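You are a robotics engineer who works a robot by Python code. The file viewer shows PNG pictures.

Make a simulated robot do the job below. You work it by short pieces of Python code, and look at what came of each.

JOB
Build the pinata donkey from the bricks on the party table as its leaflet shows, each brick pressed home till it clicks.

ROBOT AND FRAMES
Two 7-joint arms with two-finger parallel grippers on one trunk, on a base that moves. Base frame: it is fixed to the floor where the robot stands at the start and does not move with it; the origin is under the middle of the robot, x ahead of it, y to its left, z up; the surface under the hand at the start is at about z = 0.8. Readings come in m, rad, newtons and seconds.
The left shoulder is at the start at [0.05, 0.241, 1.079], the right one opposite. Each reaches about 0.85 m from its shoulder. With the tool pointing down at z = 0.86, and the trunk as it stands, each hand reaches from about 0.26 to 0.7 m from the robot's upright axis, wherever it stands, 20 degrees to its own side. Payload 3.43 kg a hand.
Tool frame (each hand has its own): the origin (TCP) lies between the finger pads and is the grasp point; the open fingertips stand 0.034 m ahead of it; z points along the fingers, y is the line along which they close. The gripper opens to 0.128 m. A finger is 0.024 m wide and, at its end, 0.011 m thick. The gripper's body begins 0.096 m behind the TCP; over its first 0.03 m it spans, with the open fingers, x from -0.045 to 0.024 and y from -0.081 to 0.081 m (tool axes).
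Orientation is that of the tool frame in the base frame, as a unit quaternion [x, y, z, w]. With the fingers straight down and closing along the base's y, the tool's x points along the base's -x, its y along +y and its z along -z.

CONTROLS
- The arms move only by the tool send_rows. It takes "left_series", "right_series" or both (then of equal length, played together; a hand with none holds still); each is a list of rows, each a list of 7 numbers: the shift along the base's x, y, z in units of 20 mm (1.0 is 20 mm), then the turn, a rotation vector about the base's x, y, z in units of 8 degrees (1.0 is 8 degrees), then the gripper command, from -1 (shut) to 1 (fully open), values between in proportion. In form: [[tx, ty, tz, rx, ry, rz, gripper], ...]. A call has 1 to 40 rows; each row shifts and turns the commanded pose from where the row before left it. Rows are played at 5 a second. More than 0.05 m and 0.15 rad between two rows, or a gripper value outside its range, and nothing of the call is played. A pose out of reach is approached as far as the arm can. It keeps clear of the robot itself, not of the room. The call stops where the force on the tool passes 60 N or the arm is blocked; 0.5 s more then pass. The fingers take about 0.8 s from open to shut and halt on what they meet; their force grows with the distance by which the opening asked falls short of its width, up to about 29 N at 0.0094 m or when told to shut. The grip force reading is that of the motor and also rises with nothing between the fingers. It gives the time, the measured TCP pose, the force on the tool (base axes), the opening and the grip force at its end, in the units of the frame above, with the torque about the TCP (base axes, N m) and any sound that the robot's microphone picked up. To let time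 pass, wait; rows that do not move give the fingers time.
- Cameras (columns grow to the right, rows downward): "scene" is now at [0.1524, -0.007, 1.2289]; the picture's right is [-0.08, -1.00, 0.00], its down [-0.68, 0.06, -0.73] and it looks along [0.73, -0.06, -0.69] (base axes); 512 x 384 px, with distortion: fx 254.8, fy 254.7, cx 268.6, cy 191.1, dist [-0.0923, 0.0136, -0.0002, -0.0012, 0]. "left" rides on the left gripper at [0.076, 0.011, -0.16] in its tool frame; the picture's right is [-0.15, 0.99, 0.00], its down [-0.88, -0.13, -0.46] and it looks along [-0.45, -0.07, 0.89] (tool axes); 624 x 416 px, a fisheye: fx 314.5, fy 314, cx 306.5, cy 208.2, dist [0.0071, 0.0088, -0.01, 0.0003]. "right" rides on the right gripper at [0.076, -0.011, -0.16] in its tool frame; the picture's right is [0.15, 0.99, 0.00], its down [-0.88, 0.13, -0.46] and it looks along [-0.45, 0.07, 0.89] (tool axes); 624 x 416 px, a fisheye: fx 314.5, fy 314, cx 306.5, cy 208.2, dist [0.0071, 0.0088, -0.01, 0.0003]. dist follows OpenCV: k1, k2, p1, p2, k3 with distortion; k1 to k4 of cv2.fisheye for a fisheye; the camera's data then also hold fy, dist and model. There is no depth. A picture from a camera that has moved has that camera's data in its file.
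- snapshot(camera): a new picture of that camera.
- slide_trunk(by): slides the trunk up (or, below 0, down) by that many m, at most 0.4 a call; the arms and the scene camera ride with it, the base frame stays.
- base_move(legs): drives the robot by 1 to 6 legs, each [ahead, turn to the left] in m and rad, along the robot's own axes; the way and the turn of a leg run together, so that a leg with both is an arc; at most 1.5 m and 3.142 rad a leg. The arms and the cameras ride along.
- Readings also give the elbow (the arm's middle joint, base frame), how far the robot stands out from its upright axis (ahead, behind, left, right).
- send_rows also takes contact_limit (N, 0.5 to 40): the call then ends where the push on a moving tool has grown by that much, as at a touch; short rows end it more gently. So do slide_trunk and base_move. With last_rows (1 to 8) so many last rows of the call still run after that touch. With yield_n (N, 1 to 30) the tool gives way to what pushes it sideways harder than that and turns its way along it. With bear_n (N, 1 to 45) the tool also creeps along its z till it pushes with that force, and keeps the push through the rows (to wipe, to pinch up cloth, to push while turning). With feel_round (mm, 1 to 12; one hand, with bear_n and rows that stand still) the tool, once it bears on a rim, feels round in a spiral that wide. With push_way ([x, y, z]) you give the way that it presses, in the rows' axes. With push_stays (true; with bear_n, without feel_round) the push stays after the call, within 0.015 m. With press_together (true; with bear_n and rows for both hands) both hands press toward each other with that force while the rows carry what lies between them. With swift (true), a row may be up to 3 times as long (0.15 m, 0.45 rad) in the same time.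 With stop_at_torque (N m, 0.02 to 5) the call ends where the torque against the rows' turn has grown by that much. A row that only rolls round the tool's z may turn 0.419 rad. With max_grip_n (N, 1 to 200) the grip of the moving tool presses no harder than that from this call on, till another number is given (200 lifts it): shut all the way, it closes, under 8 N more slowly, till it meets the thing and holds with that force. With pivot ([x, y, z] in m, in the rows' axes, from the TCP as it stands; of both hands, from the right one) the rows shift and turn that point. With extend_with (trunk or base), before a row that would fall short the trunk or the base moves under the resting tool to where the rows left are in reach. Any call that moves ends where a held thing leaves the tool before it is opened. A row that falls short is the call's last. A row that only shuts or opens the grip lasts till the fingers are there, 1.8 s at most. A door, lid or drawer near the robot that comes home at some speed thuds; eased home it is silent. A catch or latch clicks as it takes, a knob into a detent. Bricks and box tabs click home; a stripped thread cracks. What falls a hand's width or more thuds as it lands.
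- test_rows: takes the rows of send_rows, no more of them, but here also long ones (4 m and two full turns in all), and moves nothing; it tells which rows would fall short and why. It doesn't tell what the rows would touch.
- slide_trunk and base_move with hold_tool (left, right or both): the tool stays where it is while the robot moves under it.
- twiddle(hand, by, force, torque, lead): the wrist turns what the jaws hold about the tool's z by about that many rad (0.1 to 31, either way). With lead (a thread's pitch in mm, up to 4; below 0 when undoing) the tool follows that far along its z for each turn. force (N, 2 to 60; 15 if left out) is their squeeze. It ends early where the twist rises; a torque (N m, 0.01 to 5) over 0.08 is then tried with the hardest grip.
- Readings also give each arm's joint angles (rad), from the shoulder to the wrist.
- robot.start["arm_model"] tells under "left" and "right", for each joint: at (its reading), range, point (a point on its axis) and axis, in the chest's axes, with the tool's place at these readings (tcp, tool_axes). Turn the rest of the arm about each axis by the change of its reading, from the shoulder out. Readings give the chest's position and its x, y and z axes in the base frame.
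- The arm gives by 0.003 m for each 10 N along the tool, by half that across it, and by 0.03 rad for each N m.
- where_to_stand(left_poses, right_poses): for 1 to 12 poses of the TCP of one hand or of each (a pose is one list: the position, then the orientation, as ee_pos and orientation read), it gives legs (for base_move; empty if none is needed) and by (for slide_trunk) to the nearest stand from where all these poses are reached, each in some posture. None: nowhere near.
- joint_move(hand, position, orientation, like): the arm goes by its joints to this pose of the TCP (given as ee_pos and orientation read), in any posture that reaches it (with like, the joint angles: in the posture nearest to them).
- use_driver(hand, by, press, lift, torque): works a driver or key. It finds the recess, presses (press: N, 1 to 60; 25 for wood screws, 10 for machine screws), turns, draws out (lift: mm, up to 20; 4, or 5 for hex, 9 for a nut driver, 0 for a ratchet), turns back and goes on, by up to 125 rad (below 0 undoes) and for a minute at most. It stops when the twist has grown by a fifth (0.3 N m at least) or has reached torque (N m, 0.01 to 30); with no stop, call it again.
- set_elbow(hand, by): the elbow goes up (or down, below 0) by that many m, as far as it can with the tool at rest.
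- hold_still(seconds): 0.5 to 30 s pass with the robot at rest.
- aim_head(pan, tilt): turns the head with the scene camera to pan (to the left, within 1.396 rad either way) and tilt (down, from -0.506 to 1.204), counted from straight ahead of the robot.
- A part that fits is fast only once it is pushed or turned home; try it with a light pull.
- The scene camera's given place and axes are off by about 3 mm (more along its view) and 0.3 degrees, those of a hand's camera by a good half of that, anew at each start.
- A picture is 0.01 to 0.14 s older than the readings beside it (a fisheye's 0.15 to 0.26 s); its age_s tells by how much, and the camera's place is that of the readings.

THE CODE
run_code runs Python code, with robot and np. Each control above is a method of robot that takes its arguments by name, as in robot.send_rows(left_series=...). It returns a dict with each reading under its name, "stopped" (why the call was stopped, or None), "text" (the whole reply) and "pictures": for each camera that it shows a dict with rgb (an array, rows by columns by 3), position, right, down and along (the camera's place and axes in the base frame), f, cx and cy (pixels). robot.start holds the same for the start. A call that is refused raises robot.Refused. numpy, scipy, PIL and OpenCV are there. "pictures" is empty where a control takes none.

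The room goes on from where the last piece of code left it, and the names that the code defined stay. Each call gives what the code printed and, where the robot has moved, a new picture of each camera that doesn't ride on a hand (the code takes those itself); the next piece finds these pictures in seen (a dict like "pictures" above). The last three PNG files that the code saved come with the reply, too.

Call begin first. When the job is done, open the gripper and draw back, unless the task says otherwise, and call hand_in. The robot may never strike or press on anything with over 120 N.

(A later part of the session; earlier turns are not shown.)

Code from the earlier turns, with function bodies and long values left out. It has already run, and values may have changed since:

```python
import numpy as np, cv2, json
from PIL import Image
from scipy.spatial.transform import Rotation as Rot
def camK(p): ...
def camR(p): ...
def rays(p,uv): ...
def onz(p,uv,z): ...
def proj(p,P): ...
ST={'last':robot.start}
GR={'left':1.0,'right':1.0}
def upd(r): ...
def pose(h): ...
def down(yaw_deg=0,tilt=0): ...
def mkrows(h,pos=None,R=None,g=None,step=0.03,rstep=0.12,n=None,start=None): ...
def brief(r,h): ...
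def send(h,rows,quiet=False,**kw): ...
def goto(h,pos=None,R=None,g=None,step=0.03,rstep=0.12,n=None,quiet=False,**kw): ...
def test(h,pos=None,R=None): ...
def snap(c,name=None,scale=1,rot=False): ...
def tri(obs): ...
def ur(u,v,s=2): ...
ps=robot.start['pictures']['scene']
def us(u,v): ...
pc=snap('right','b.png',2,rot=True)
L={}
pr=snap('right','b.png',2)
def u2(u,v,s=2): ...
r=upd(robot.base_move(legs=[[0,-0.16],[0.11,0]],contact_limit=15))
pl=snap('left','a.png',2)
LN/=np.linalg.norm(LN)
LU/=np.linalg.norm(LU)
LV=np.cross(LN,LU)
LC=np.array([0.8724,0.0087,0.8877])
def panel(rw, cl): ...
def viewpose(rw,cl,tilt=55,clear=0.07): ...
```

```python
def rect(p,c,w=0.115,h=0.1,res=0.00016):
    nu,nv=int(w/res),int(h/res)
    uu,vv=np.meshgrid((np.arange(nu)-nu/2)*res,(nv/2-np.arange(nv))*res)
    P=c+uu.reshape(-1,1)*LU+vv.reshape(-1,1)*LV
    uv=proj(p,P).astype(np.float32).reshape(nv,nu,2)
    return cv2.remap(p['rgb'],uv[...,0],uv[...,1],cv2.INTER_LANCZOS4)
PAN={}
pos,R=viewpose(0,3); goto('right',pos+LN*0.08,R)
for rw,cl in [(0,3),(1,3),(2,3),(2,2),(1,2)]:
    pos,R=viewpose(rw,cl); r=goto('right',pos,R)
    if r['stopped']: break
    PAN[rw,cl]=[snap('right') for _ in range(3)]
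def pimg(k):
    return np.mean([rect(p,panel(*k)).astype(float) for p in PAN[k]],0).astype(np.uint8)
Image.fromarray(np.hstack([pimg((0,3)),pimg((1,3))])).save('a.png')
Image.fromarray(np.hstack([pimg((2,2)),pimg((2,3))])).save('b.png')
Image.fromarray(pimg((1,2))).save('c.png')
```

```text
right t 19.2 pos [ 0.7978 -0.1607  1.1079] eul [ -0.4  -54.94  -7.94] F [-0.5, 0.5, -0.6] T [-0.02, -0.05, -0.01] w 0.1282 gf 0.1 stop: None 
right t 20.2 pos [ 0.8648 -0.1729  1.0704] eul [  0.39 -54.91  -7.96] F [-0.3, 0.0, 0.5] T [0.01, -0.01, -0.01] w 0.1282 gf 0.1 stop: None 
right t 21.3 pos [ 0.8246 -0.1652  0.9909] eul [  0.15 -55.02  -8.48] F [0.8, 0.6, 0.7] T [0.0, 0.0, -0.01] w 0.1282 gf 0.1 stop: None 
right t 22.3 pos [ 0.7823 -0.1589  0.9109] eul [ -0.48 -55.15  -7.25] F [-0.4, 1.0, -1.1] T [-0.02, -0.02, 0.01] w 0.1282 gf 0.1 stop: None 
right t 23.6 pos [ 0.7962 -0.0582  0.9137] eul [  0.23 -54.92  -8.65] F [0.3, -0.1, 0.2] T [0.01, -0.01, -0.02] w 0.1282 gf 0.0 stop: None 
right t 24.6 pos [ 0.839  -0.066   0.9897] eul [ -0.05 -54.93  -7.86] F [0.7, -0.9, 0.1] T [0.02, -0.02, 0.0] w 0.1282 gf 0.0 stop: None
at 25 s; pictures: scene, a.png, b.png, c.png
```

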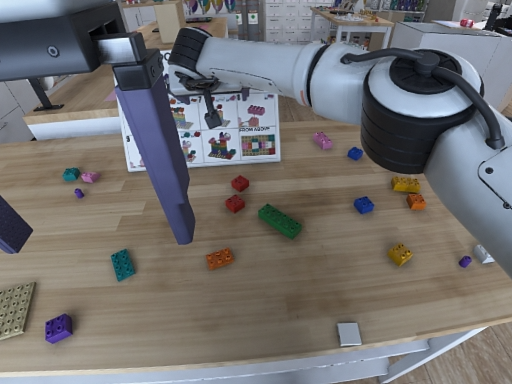

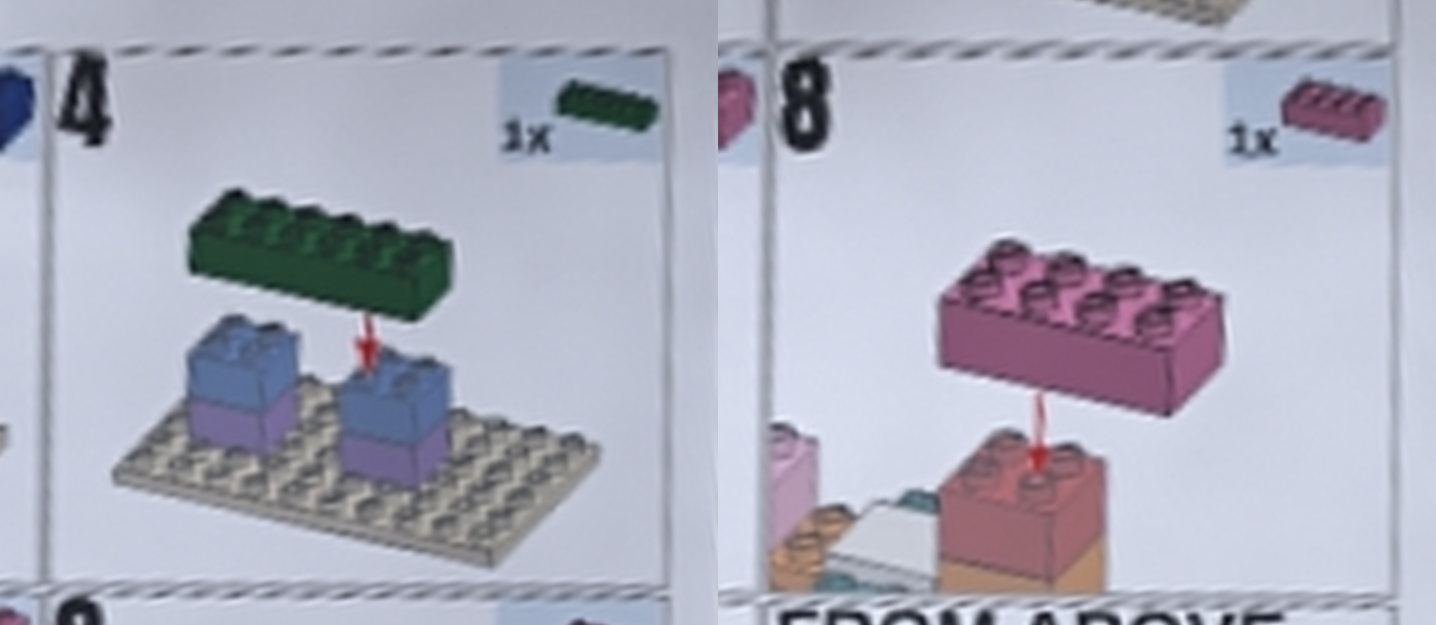

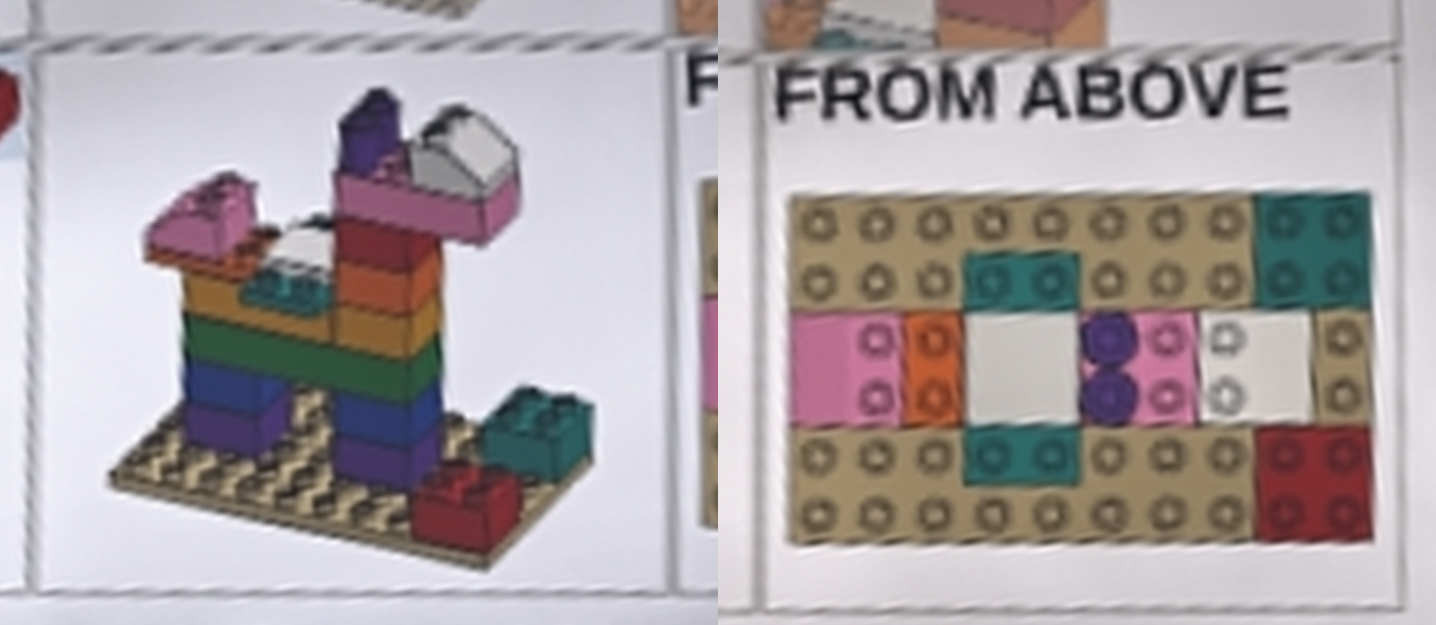

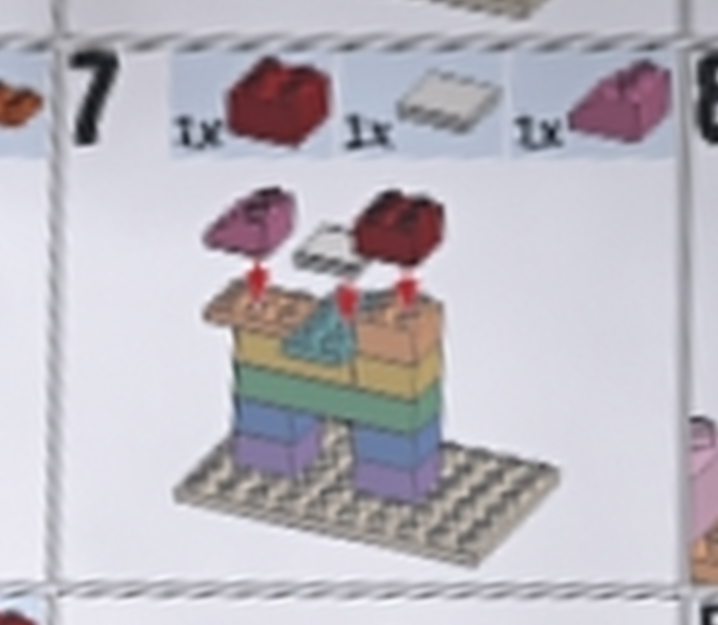

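```python
pos,R=pose('right'); goto('right',pos+LN*0.1,R)
goto('right',[0.55,-0.38,1.08],down(-9,0))
pos,R=viewpose(0,1); goto('left',pos+LN*0.1,R)
for rw,cl in [(0,1),(1,1),(2,1),(2,0),(1,0)]:
    pos,R=viewpose(rw,cl); r=goto('left',pos,R)
    if r['stopped']: break
    PAN[rw,cl]=[snap('left') for _ in range(3)]
PAN[0,2]=PAN[1,2]
Image.fromarray(np.hstack([pimg((0,1)),pimg((0,2))])).save('a.png')
Image.fromarray(np.hstack([pimg((1,0)),pimg((1,1))])).save('b.png')
Image.fromarray(np.hstack([pimg((2,0)),pimg((2,1))])).save('c.png')
```

```text
right t 25.8 pos [ 0.7504 -0.0541  1.0388] eul [  0.06 -55.18  -7.8 ] F [-0.2, -0.1, 0.1] T [-0.03, -0.01, -0.01] w 0.1282 gf 0.0 stop: None 
right t 28.8 pos [ 0.5504 -0.381   1.0819] eul [-0.01  0.11 -8.83] F [0.8, -0.1, -0.5] T [-0.04, 0.01, -0.01] w 0.1282 gf 0.0 stop: None 
left t 32.0 pos [0.8072 0.0407 1.1164] eul [  0.7  -54.49  -8.87] F [-0.5, -0.1, 0.4] T [-0.02, -0.02, 0.02] w 0.1283 gf 0.1 stop: None 
left t 33.2 pos [0.8935 0.0335 1.0686] eul [ -0.38 -55.2   -7.44] F [-0.1, -0.6, 0.2] T [0.02, 0.03, -0.03] w 0.1283 gf 0.0 stop: None 
left t 34.2 pos [0.8515 0.0363 0.9911] eul [ -0.37 -55.3   -7.44] F [1.2, 0.0, 0.3] T [0.07, 0.02, 0.0] w 0.1283 gf 0.1 stop: None 
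left t 35.3 pos [0.8103 0.0428 0.9134] eul [  0.53 -55.16  -8.69] F [-1.1, 0.4, -0.4] T [0.01, -0.02, 0.02] w 0.1283 gf 0.0 stop: None 
left t 36.6 pos [0.8263 0.1446 0.9125] eul [ -0.23 -54.84  -8.02] F [0.5, 0.1, 0.2] T [0.01, 0.01, 0.0] w 0.1283 gf 0.1 stop: None 
left t 37.6 pos [0.8657 0.1369 0.9904] eul [ -0.35 -54.68  -7.31] F [0.7, 0.5, 1.0] T [0.02, 0.05, -0.02] w 0.1283 gf 0.0 stop: None
at 38 s; pictures: scene, a.png, b.png, c.png
```

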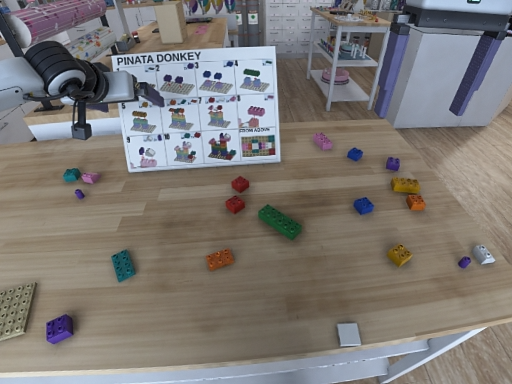

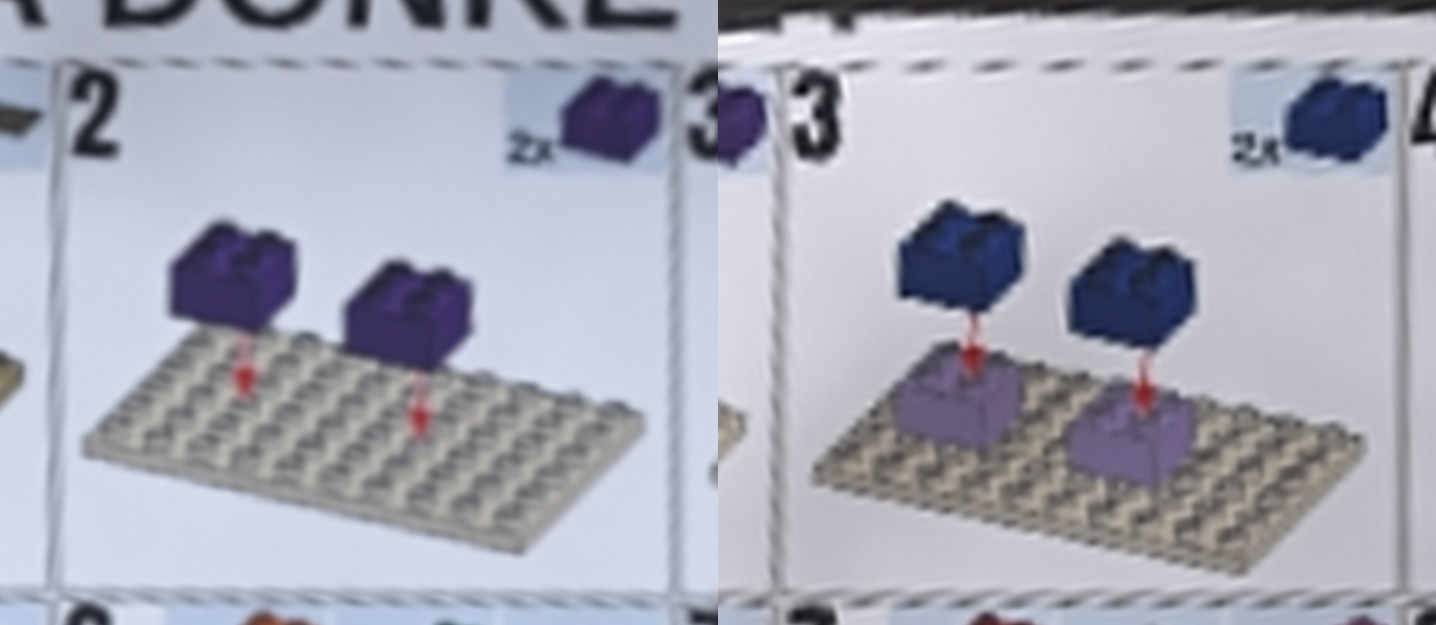

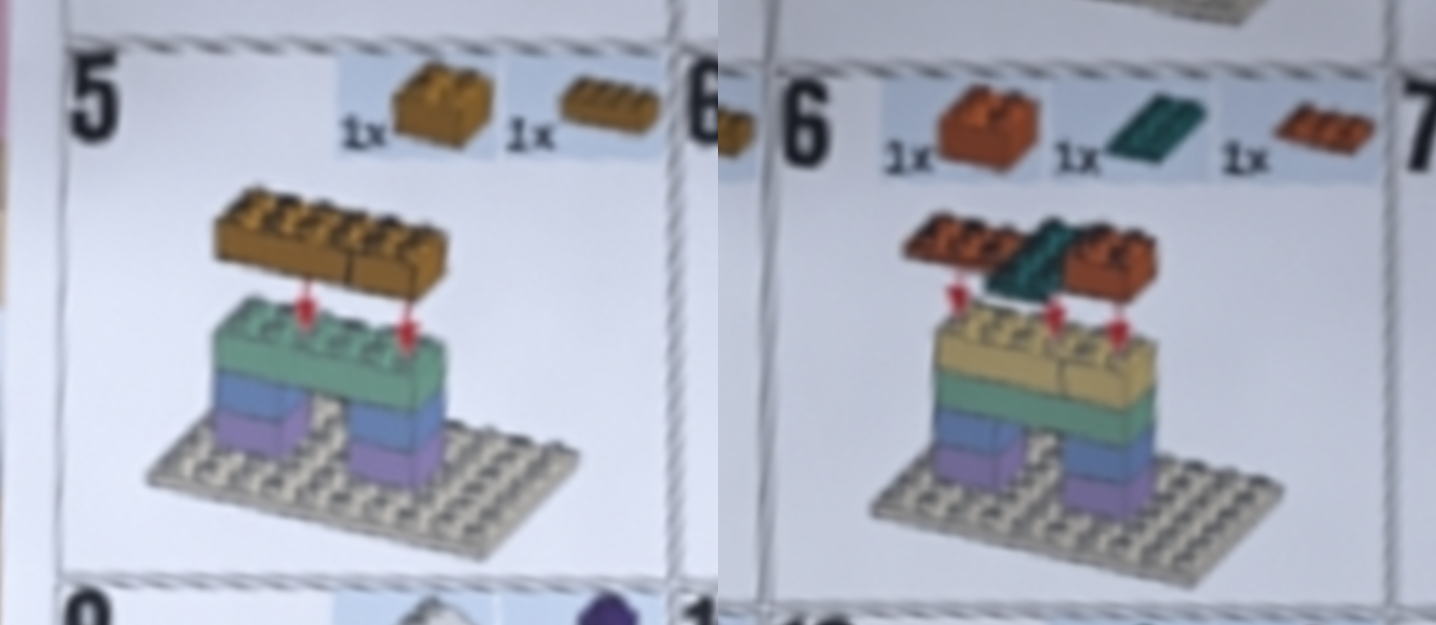

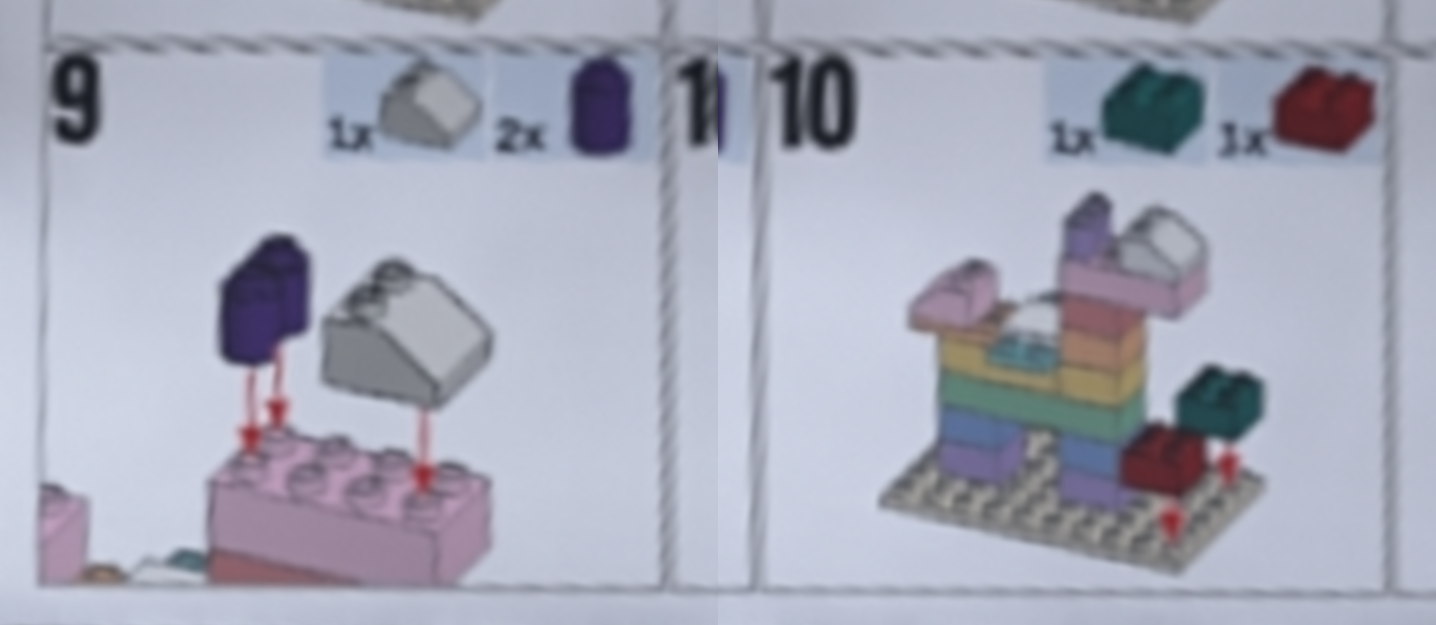

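```python
pos,R=pose('left'); goto('left',pos+LN*0.1,R)
goto('left',[0.50,0.42,1.0],down(-9,0))
r=upd(robot.aim_head(pan=0.0,tilt=0.85))
def ortho(p,x0,x1,y0,y1,z,res,grid=0.1):
    nx,ny=int((x1-x0)/res),int((y1-y0)/res)
    yy,xx=np.meshgrid(y1-(np.arange(ny)+.5)*res,x1-(np.arange(nx)+.5)*res)
    uv=proj(p,np.stack([xx.ravel(),yy.ravel(),np.full(xx.size,z)],1)).astype(np.float32).reshape(nx,ny,2)
    im=cv2.remap(p['rgb'],uv[...,0],uv[...,1],cv2.INTER_CUBIC)
    if grid:
        for x in np.arange(np.ceil(x0/grid)*grid,x1,grid):
            v=int((x1-x)/res); cv2.line(im,(0,v),(ny,v),(255,255,255),1); cv2.putText(im,f'{x:.2f}',(2,v-2),0,0.45,(255,255,0),1)
        for y in np.arange(np.ceil(y0/grid)*grid,y1,grid):
            u=int((y1-y)/res); cv2.line(im,(u,0),(u,nx),(255,255,255),1); cv2.putText(im,f'{y:.2f}',(u+2,12),0,0.45,(255,255,0),1)
    return im
ps2=snap('scene')
Image.fromarray(ortho(ps2,0.25,1.0,-0.65,0.6,0.815,0.001)).save('a.png')
pl=snap('left','b.png',2)
def camtool(p,h):
    t,R=pose(h); return R.inv().apply(p['position']-t), np.degrees((R.inv()*Rot.from_matrix(camR(p))).as_rotvec())
print(camtool(pl,'left'),camtool(snap('right'),'right'))
```

```text
left t 38.9 pos [0.7788 0.1491 1.0377] eul [ -0.42 -54.89  -7.4 ] F [0.2, -0.5, -0.6] T [-0.01, 0.02, -0.03] w 0.1283 gf 0.1 stop: None 
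left t 43.3 pos [0.5    0.4175 1.0009] eul [ 0.01 -0.11 -9.18] F [-0.9, 0.3, 0.0] T [0.0, 0.04, -0.02] w 0.1283 gf 0.1 stop: None 
(array([ 0.077 ,  0.0123, -0.1587]), array([-20.0528, -23.0767,  96.5226])) (array([ 0.0763, -0.0106, -0.1584]), array([-22.2011, -19.3761,  80.0016]))
at 44 s; pictures: scene, a.png, b.png
```

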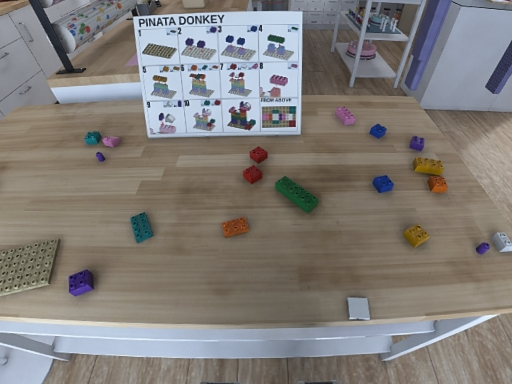

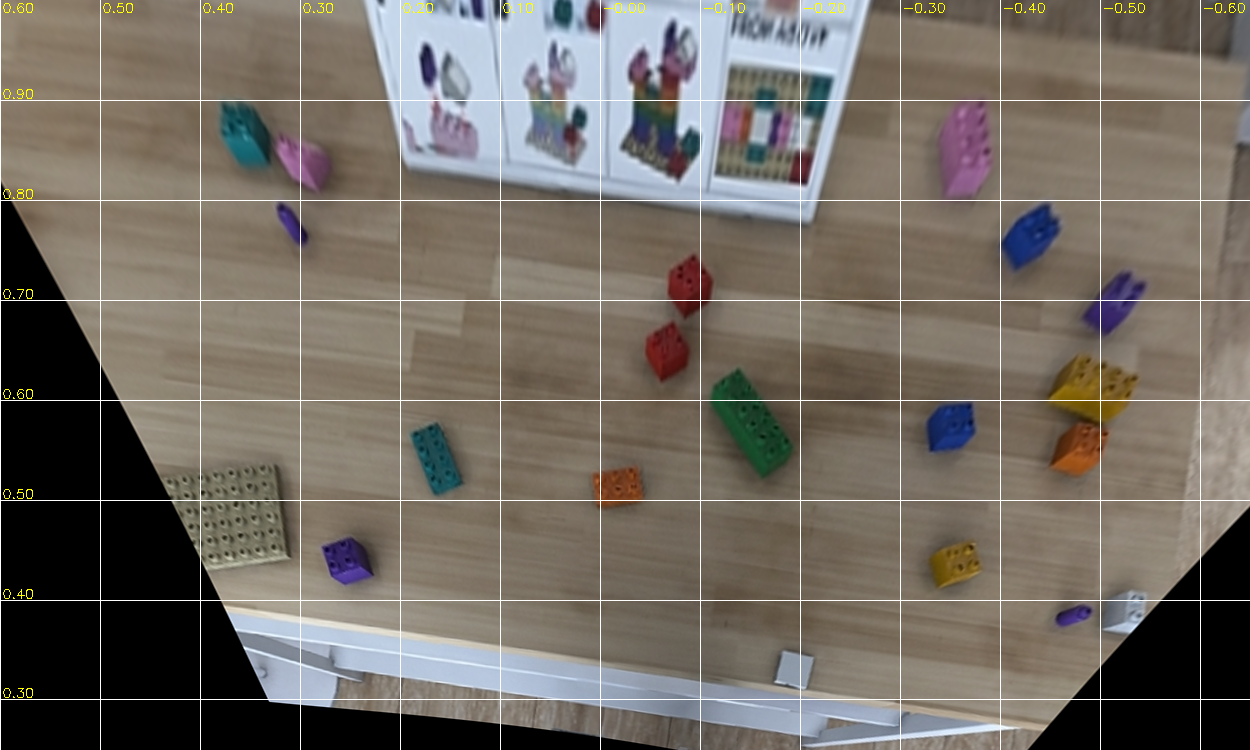

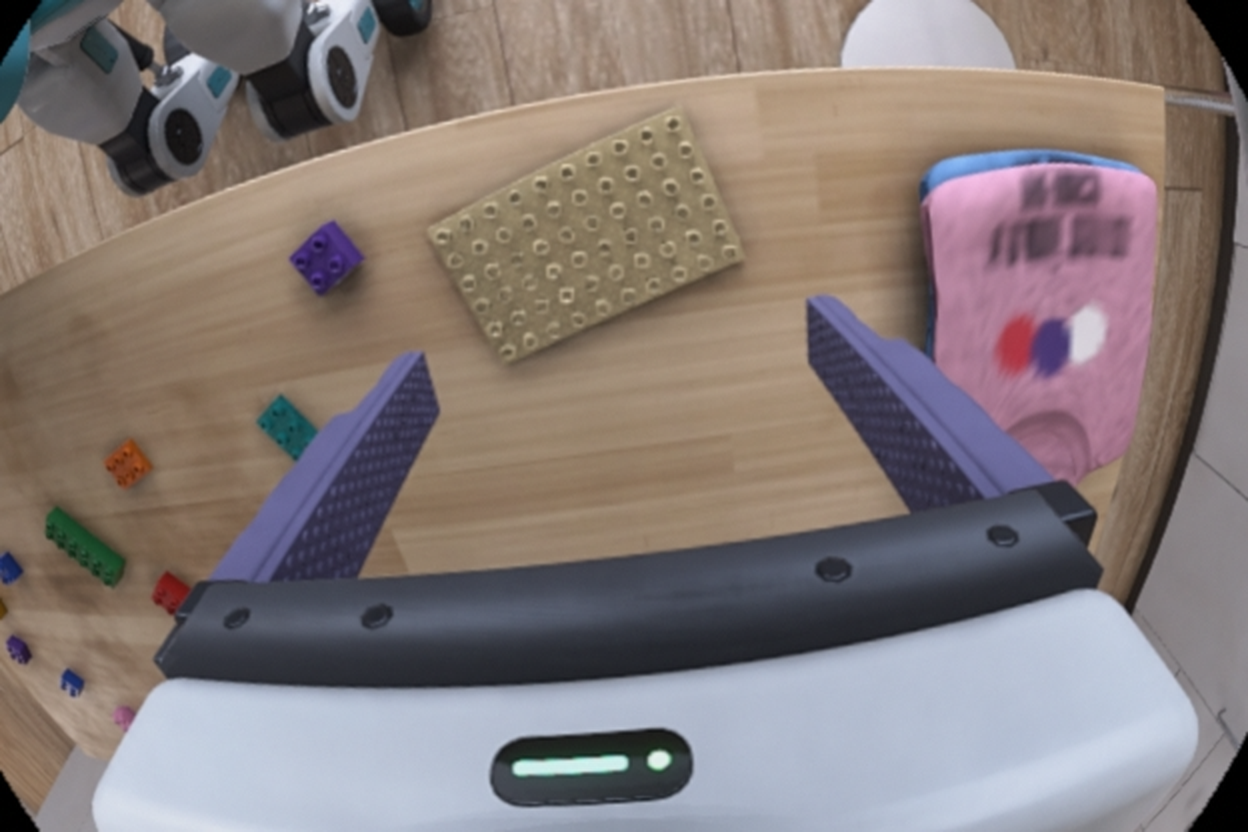

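```python
CMD={h:list(pose(h)) for h in ['left','right']}
def apply_rows(h,rows):
    p,R=CMD[h]
    for w in rows:
        p=p+np.array(w[:3])*0.02; R=Rot.from_rotvec(np.array(w[3:6])*np.radians(8))*R
    CMD[h]=[p,R]
def send(h,rows,quiet=False,**kw):
    r=None
    for i in range(0,len(rows),40):
        r=upd(robot.send_rows(**{h+'_series':rows[i:i+40]},**kw))
        GR[h]=rows[min(i+39,len(rows)-1)][6]
        apply_rows(h,rows[i:i+40])
        if r['stopped'] or 'measured one' in r['text']:
            CMD[h]=list(pose(h)); break
    if not quiet: brief(r,h)
    return r
def go(h,pos=None,R=None,g=None,step=0.03,rstep=0.12,n=None,quiet=False,settle=0,**kw):
    rows=mkrows(h,pos,R,g,step,rstep,n,start=CMD[h])
    rows+= [[0,0,0,0,0,0,rows[-1][6]]]*settle
    return send(h,rows,quiet=quiet,**kw)
AM=robot.start['arm_model']
def fk(h,r):
    m=AM[h]; q=np.array(r[h+'_joint angles'])-np.array(m['at'])
    R=Rot.identity(); t=np.zeros(3)
    for i in range(7):
        a=np.array(m['axis'][i]); a/=np.linalg.norm(a); pt=np.array(m['point'][i])
        Ri=Rot.from_rotvec(a*q[i]); t=t+R.apply(pt-Ri.apply(pt)); R=R*Ri
    C=Rot.from_matrix(np.array(r['chest axes']).T if False else np.array(r['chest axes']).T)
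    return R.apply(m['tcp'])+t, R*Rot.from_matrix(np.array(m['tool_axes']).T)
LOG=[]
def rec(h):
    p=snap(h); r=ST['last']
    d=dict(h=h,p=p,cmd=(CMD[h][0].copy(),CMD[h][1]),meas=pose(h),r={k:v for k,v in r.items() if k!='pictures'})
    LOG.append(d); return d
def show(d):
    c,Rc=d['cmd']; m,Rm=d['meas']; p=d['p']
    print('meas-cmd',((m-c)*1000).round(2),np.degrees((Rm*Rc.inv()).as_rotvec()).round(2),'| cam in cmd',(Rc.inv().apply(p['position']-c)*1000).round(2),np.degrees((Rc.inv()*Rot.from_matrix(camR(p))).as_rotvec()).round(2),'| cam in meas',(Rm.inv().apply(p['position']-m)*1000).round(2),np.degrees((Rm.inv()*Rot.from_matrix(camR(p))).as_rotvec()).round(2),'chest',d['r']['chest position'])
for pos in [[0.48,0.40,0.92],[0.485,0.40,0.92],[0.49,0.40,0.92],[0.49,0.405,0.92],[0.49,0.41,0.92],[0.49,0.41,0.91],[0.48,0.40,0.92],[0.48,0.40,0.92],[0.481,0.40,0.92]]:
    go('left',pos,down(-9),quiet=True,settle=2); show(rec('left'))
```

```text
meas-cmd [ 0.4  1.5 -0.9] [-0.01 -0.11 -0.18] | cam in cmd [  77.06   12.2  -159.  ] [-20.17 -23.26  96.54] | cam in meas [  76.93   10.44 -160.05] [-20.09 -23.14  96.38] chest [0.0902, -0.0144, 1.0802]
meas-cmd [ 0.   0.6 -1. ] [-0.12 -0.11 -0.18] | cam in cmd [  75.47   11.13 -158.7 ] [-20.1  -23.24  96.61] | cam in meas [  75.06   10.01 -159.88] [-20.09 -23.02  96.48] chest [0.0901, -0.0143, 1.0802]
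meas-cmd [-0.4  1.4 -0.7] [-0.11  0.01 -0.18] | cam in cmd [  76.41   13.21 -159.1 ] [-20.06 -23.38  96.61] | cam in meas [  75.8    11.34 -159.84] [-20.17 -23.24  96.47] chest [0.0901, -0.0143, 1.0802]
meas-cmd [-0.4 -0.2  0.2] [-0.12 -0.11 -0.18] | cam in cmd [  77.55   12.73 -158.7 ] [-20.01 -23.27  96.66] | cam in meas [  76.88   12.46 -158.69] [-20.01 -23.05  96.53] chest [0.0911, -0.0155, 1.0837]
meas-cmd [ 0.2  1.1 -0.1] [-0.12 -0.11 -0.18] | cam in cmd [  77.15   13.4  -157.7 ] [-20.16 -23.21  96.57] | cam in meas [  76.87   11.75 -157.99] [-20.16 -22.99  96.44] chest [0.091, -0.0155, 1.0837]
meas-cmd [-0.6  1.3 -0.6] [-0.01 -0.11 -0.18] | cam in cmd [  77.57   13.53 -157.  ] [-20.02 -23.22  96.64] | cam in meas [  76.5    12.13 -157.75] [-19.94 -23.1   96.48] chest [0.091, -0.0155, 1.0837]
meas-cmd [-0.2  1.  -0.7] [-0.01 -0.11 -0.18] | cam in cmd [  77.33   13.27 -157.4 ] [-20.15 -23.36  96.65] | cam in meas [  76.7    12.1  -158.25] [-20.07 -23.24  96.49] chest [0.0901, -0.0136, 1.0871]
meas-cmd [-0.1  0.9 -0.6] [-0.12 -0.11 -0.18] | cam in cmd [  77.13   13.3  -157.5 ] [-20.08 -23.38  96.68] | cam in meas [  76.59   11.9  -158.29] [-20.08 -23.16  96.55] chest [0.09, -0.0138, 1.0872]
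meas-cmd [-0.9  1.1 -0.6] [-0.12 -0.11 -0.18] | cam in cmd [  76.17   12.34 -158.7 ] [-20.13 -23.28  96.63] | cam in meas [  74.8    10.87 -159.48] [-20.13 -23.06  96.5 ] chest [0.09, -0.0138, 1.0872]
at 51 s; pictures: scene
```

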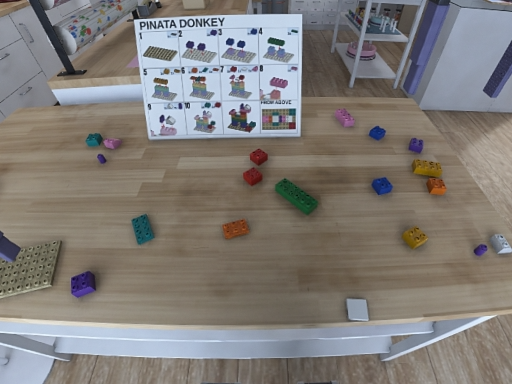

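```python
def meanmount(ds):
    t=np.mean([d['cmd'][1].inv().apply(d['p']['position']-d['cmd'][0]) for d in ds],0)
    R=Rot.concatenate([d['cmd'][1].inv()*Rot.from_matrix(camR(d['p'])) for d in ds]).mean()
    return t,R
def withpose(p,t,R):
    q=dict(p); M=R.as_matrix(); q['position']=np.array(t); q['right'],q['down'],q['along']=M[:,0],M[:,1],M[:,2]; return q
def camfrom(p,ps_,mt): return withpose(p,ps_[0]+ps_[1].apply(mt[0]),ps_[1]*mt[1])
mt=meanmount(LOG)
def gray(im): return cv2.GaussianBlur(cv2.cvtColor(im,cv2.COLOR_RGB2GRAY).astype(np.float32),(0,0),1.0)
ims=[ortho(camfrom(d['p'],d['cmd'],mt),0.43,0.53,0.355,0.44,0.808,0.0002,0) for d in LOG]
ims2=[ortho(d['p'],0.43,0.53,0.355,0.44,0.808,0.0002,0) for d in LOG]
for a,b,d in zip(ims,ims2,LOG):
    out=[]
    for x,ref in [(a,ims[0]),(b,ims2[0])]:
        W=np.eye(2,3,dtype=np.float32)
        cc,W=cv2.findTransformECC(gray(ref),gray(x),W,cv2.MOTION_AFFINE,(3,100,1e-6))
        c=np.array([x.shape[1]/2,x.shape[0]/2,1]); s=(W@c-c[:2])*0.2
        out+= [-s[1],-s[0],(np.sqrt(np.linalg.det(W[:,:2]))-1)*270]
    print(np.round(out,2),d['p']['age_s'])
Image.fromarray(np.hstack(ims[:3])).save('a.png')
Image.fromarray(LOG[-1]['p']['rgb']).resize((1248,832),Image.LANCZOS).save('b.png')
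```

```text
[ 0. -0.  0. -0.  0.  0.] 0.218
[-0.37  0.98 -0.37  0.58 -0.36 -0.73] 0.206
[ 0.02  0.87 -0.43  0.69  1.05 -0.27] 0.205
[-0.77  1.04 -0.82 -1.9   1.29 -1.27] 0.204
[-0.88  0.72 -0.5  -1.26  2.21 -1.89] 0.202
[-0.69  0.15 -0.7  -2.16  1.62 -2.94] 0.234
[-0.51 -0.07  0.35 -0.9   0.75 -1.11] 0.233
[-0.06  0.08  0.48 -0.47  0.69 -1.  ] 0.231
[-0.39  0.41 -0.7   0.31  0.26 -0.95] 0.23
at 51 s; pictures: a.png, b.png
```

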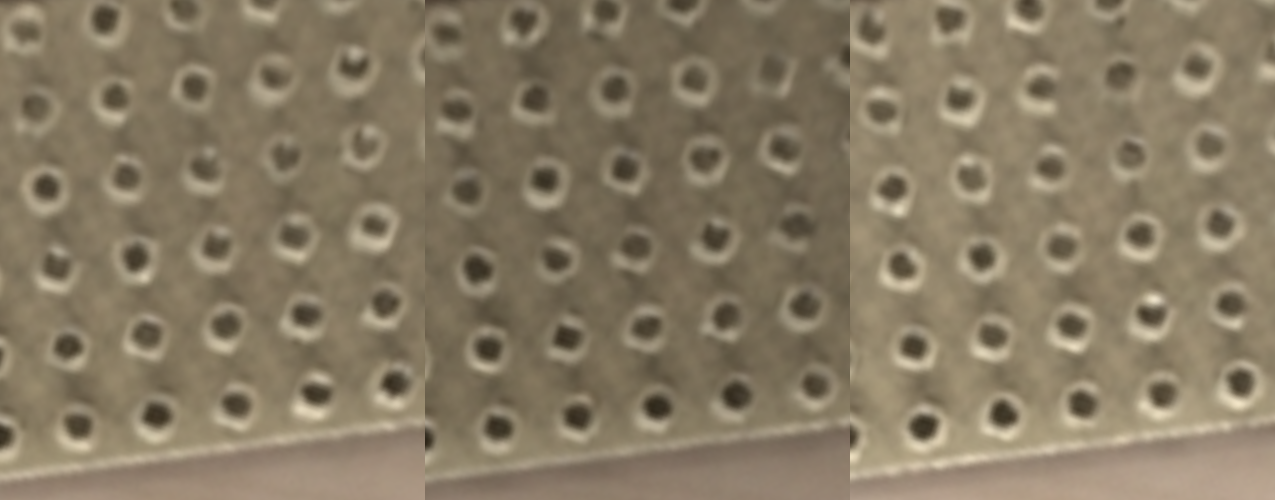

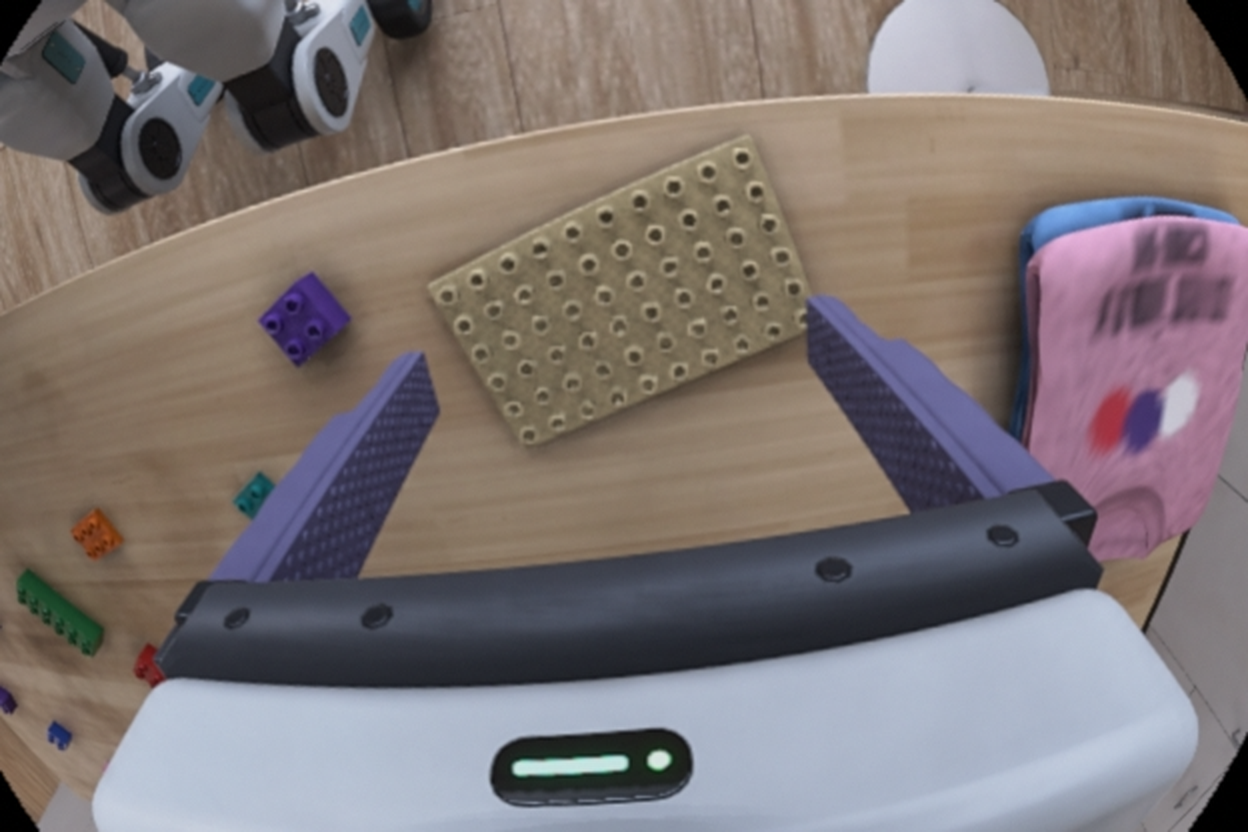

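```python
from scipy.optimize import least_squares
from scipy import ndimage as ndi
PIT=0.016; HB=0.0192; HP=0.0064; HS=0.0034
def Rz(a): 
    c,s=np.cos(a),np.sin(a); return np.array([[c,-s,0],[s,c,0],[0,0,1.]])
def studs(nu,nv): return np.array([[(i-(nu-1)/2)*PIT,(j-(nv-1)/2)*PIT,0] for i in range(nu) for j in range(nv)])
def sample(p,P,img=None):
    img=p['rgb'].astype(np.float32) if img is None else img
    sh=P.shape[:-1]; uv=proj(p,P.reshape(-1,3))
    if img.ndim==2: return ndi.map_coordinates(img,[uv[:,1],uv[:,0]],order=1,mode='nearest').reshape(sh)
    return np.stack([ndi.map_coordinates(img[...,k],[uv[:,1],uv[:,0]],order=1,mode='nearest') for k in range(img.shape[2])],-1).reshape(sh+(img.shape[2],))
def find_studs(p,P,search=0.003,res=0.0002):
    """returns image positions of stud-top centres near predicted P, and scores"""
    n=int((search+0.0056)/res); g=np.arange(-n,n+1)*res
    xx,yy=np.meshgrid(g,g,indexing='ij'); m=int(0.0056/res); gt=np.arange(-m,m+1)*res
    rr=np.hypot(*np.meshgrid(gt,gt))
    T=(-1.0*np.clip((0.0029-rr)/0.001+.5,0,1)+0.75*np.exp(-((rr-0.0040)/0.0009)**2)).astype(np.float32)
    G=p['rgb'].astype(np.float32).max(2)
    uv=[];sc=[]
    for c in P:
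        patch=sample(p,np.stack([c[0]+xx,c[1]+yy,np.full_like(xx,c[2])],-1),G).astype(np.float32)
        M=cv2.matchTemplate(patch,T,cv2.TM_CCOEFF_NORMED)
        i,j=np.unravel_index(M.argmax(),M.shape); s=M[i,j]
        if 0<i<M.shape[0]-1 and 0<j<M.shape[1]-1:
            di=0.5*(M[i-1,j]-M[i+1,j])/(M[i-1,j]-2*s+M[i+1,j]); dj=0.5*(M[i,j-1]-M[i,j+1])/(M[i,j-1]-2*s+M[i,j+1])
        else: di=dj=0; s=0
        uv.append(proj(p,c+np.array([(i+di-(n-m))*res,(j+dj-(n-m))*res,0]))[0]); sc.append(s)
    return np.array(uv),np.array(sc)
def fit_grid(p,S,x0,freez=True,thr=0.55,searches=(0.005,0.002),verbose=True):
    x=np.array(x0,float) # x,y,z(stud top),yaw
    for s in searches:
        P=S@Rz(x[3]).T+x[:3]; uv,sc=find_studs(p,P,s); ok=sc>thr
        def f(v):
            z=v[2] if freez else x[2]
            return (proj(p,S[ok]@Rz(v[3]).T+[v[0],v[1],z])-uv[ok]).ravel()
        o=least_squares(f,x,loss='soft_l1',f_scale=0.4,x_scale=[1e-3,1e-3,1e-3,1e-2]); 
        if not freez: o.x[2]=x[2]
        x=o.x
    rs=np.linalg.norm(f(x).reshape(-1,2),axis=1)
    if verbose: print('grid',x[:3].round(5),'yaw',np.degrees(x[3]).round(2),'n',ok.sum(),'med res px',np.median(rs).round(2))
    good=np.where(ok)[0][rs<1.2]
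    return x,good,uv[good]
SP=studs(10,6)
d=LOG[-1]; p=camfrom(d['p'],d['cmd'],mt)
C=onz(p,[u2(447,295),u2(742,157),u2(529,435)],0.81); print(C)
x0=[*((C[1]+C[2])/2),np.arctan2(*(C[1]-C[0])[[1,0]])]
for d in LOG:
    x,_,_=fit_grid(camfrom(d['p'],d['cmd'],mt),SP,x0)
PL0=x
```

```text
[[0.4566 0.3305 0.81  ]
 [0.4376 0.4718 0.81  ]
 [0.5352 0.3408 0.81  ]]
grid [0.4874 0.4058 0.8083] yaw 97.57 n 59 med res px 0.18
grid [0.4872 0.4067 0.808 ] yaw 97.6 n 59 med res px 0.21
grid [0.4875 0.4067 0.808 ] yaw 97.65 n 59 med res px 0.17
grid [0.4869 0.4068 0.8076] yaw 97.58 n 60 med res px 0.17
grid [0.4867 0.4065 0.8078] yaw 97.65 n 60 med res px 0.18
grid [0.4869 0.4059 0.8078] yaw 97.58 n 60 med res px 0.17
grid [0.4869 0.4058 0.8085] yaw 97.62 n 58 med res px 0.19
grid [0.4873 0.406  0.8088] yaw 97.56 n 59 med res px 0.19
grid [0.4873 0.4061 0.8075] yaw 97.6 n 59 med res px 0.21
at 51 s; pictures: none, as the robot has not moved
```

```python
def pose_from_grid(p,S,uv,x):
    """camera pose in the world, given grid pose x"""
    P=S@Rz(x[3]).T+x[:3]; R0_=Rot.from_matrix(camR(p))
    def f(v): return (proj(withpose(p,p['position']+v[:3],Rot.from_rotvec(v[3:])*R0_),P)-uv).ravel()
    o=least_squares(f,np.zeros(6),loss='soft_l1',f_scale=0.4,x_scale=[1e-3]*3+[1e-2]*3)
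    return p['position']+o.x[:3],Rot.from_rotvec(o.x[3:])*R0_
CALL=list(LOG[:9:3])
for yaw,tilt,z in [(-40,0,0.90),(25,0,0.88),(60,0,0.90),(97.6,0,0.88),(97.6,-15,0.89),(140,0,0.88),(175,0,0.89),(120,15,0.89),(97.6,0,0.92)]:
    r=go('left',[0.487,0.406,z],down(yaw,tilt),quiet=True,settle=3)
    d=rec('left'); show(d); CALL.append(d)
    fit_grid(camfrom(d['p'],d['cmd'],mt),SP,PL0)
print(r['text'])
Image.fromarray(d['p']['rgb']).resize((1248,832),Image.LANCZOS).save('b.png')
```

```text
meas-cmd [-3.4 -3.  11.1] [ 0.04  0.11 18.91] | cam in cmd [  75.05  -18.06 -171.4 ] [-22.46 -18.53  78.03] | cam in meas [  75.07   11.19 -160.16] [-20.08 -23.02  96.49] chest [0.09, -0.0153, 1.0848]
numpy/_core/fromnumeric.py:3860: RuntimeWarning: Mean of empty slice.
  return _methods._mean(a, axis=axis, dtype=dtype,
numpy/_core/_methods.py:144: RuntimeWarning: invalid value encountered in scalar divide
  ret = ret.dtype.type(ret / rcount)
grid [0.4884 0.406  0.8057] yaw 96.94 n 0 med res px nan
meas-cmd [-4.1 -3.7 11.6] [ 0.15  0.39 18.79] | cam in cmd [  80.34  -15.17 -172.2 ] [-22.57 -18.41  78.11] | cam in meas [  76.07   12.31 -160.22] [-20.06 -23.27  96.35] chest [0.0912, -0.0149, 1.0892]
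grid [0.4856 0.4063 0.8117] yaw 97.06 n 0 med res px nan
meas-cmd [-3.8 -3.4 11.5] [-0.02  0.26 18.72] | cam in cmd [  80.69  -11.83 -170.4 ] [-22.56 -18.6   78.23] | cam in meas [  76.44   12.27 -158.71] [-20.   -23.27  96.43] chest [0.0912, -0.0149, 1.0892]
grid [0.4848 0.4019 0.8151] yaw 96.24 n 1 med res px 0.0
meas-cmd [-4.5 -3.9 11.6] [-0.18  0.31 18.96] | cam in cmd [  78.54  -10.2  -171.6 ] [-22.69 -18.4   78.08] | cam in meas [  76.35   11.08 -159.82] [-20.03 -23.22  96.49] chest [0.0912, -0.0149, 1.0892]
grid [0.4866 0.412  0.7947] yaw 96.6 n 3 med res px 1.1
meas-cmd [-4.5 -4.4 11.2] [-0.73  4.58 18.25] | cam in cmd [  81.44   -9.1  -170.22] [-22.37 -18.8   78.01] | cam in meas [  75.9    10.17 -160.21] [-20.13 -23.13  96.44] chest [0.0903, -0.0152, 1.0887]
grid [0.4872 0.4075 0.8085] yaw 100.58 n 3 med res px 0.35
meas-cmd [-3.8 -4.3 11. ] [-0.54  0.2  18.57] | cam in cmd [  74.04   -9.78 -170.8 ] [-22.7  -18.46  78.4 ] | cam in meas [  75.56   10.49 -159.56] [-19.96 -23.39  96.38] chest [0.0903, -0.0152, 1.0887]
grid [0.487  0.4053 0.8113] yaw 97.35 n 2 med res px 0.0
meas-cmd [-3.3 -3.4 11.1] [-0.25 -0.33 18.67] | cam in cmd [  70.73  -10.81 -171.8 ] [-22.47 -18.29  78.26] | cam in meas [  75.35   10.63 -160.24] [-20.13 -23.1   96.39] chest [0.0908, -0.0146, 1.0851]
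grid [0.4897 0.4079 0.8087] yaw 97.19 n 2 med res px 0.0
meas-cmd [-3.7 -3.7 11.6] [ 2.05 -3.97 18.09] | cam in cmd [  72.99   -9.5  -171.74] [-22.57 -18.46  78.31] | cam in meas [  75.84   11.18 -159.91] [-19.97 -23.27  96.38] chest [0.0908, -0.0146, 1.0851]
grid [0.4867 0.4081 0.8021] yaw 95.96 n 2 med res px 0.0
meas-cmd [-4.2 -2.9 12.5] [-0.17  0.15 18.55] | cam in cmd [  77.33   -7.94 -172.2 ] [-22.59 -18.85  78.27] | cam in meas [  75.42   12.56 -159.5 ] [-20.06 -23.47  96.31] chest [0.0908, -0.0146, 1.0851]
grid [0.4886 0.4065 0.807 ] yaw 97.05 n 4 med res px 0.62
clock: 68.2
left_ee_pos: [0.4828, 0.4031, 0.9325]
left_orientation: [0.849, -0.529, 0.0, 0.002]
left_force: [-0.7, -0.3, -0.2]
left_mean force: [0.15, -0.39, -0.16]
left_wrist_torque: [-0.03, 0.0, -0.01]
left_width: 0.1283
left_finger_force: 0.0
left_joint angles: [2.105, 1.658, -1.791, 1.981, -1.482, 1.876, -0.611]
left_elbow: [0.226, 0.5232, 1.0766]
right_ee_pos: [0.5506, -0.3805, 1.0799]
right_orientation: [0.078, 0.997, 0.0, -0.002]
right_force: [0.4, -0.2, 0.1]
right_mean force: [0.02, 0.1, -0.17]
right_wrist_torque: [0.01, 0.0, 0.03]
right_width: 0.1282
right_finger_force: 0.0
right_joint angles: [2.112, 0.691, -1.705, 1.234, -1.241, 1.911, -2.573]
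right_elbow: [0.2862, -0.4748, 1.2134]
left joints allow a turn about the tool's z of: [2.269, -3.491]
trunk travel left (down, up): [-0.256, 0.145]
robot x, y, heading: [0.0882, -0.0128, -0.159]
stands out: [0.561, 0.28, 0.608, 0.488]
chest position: [0.0908, -0.0146, 1.0851]
chest axes: [[0.9873, -0.1588, 0.0], [0.1588, 0.9873, 0.0], [0.0, 0.0, 1.0]]
head pan, tilt: [-0.002, 0.85]
stops so far: 1
at 68 s; pictures: scene, b.png
```

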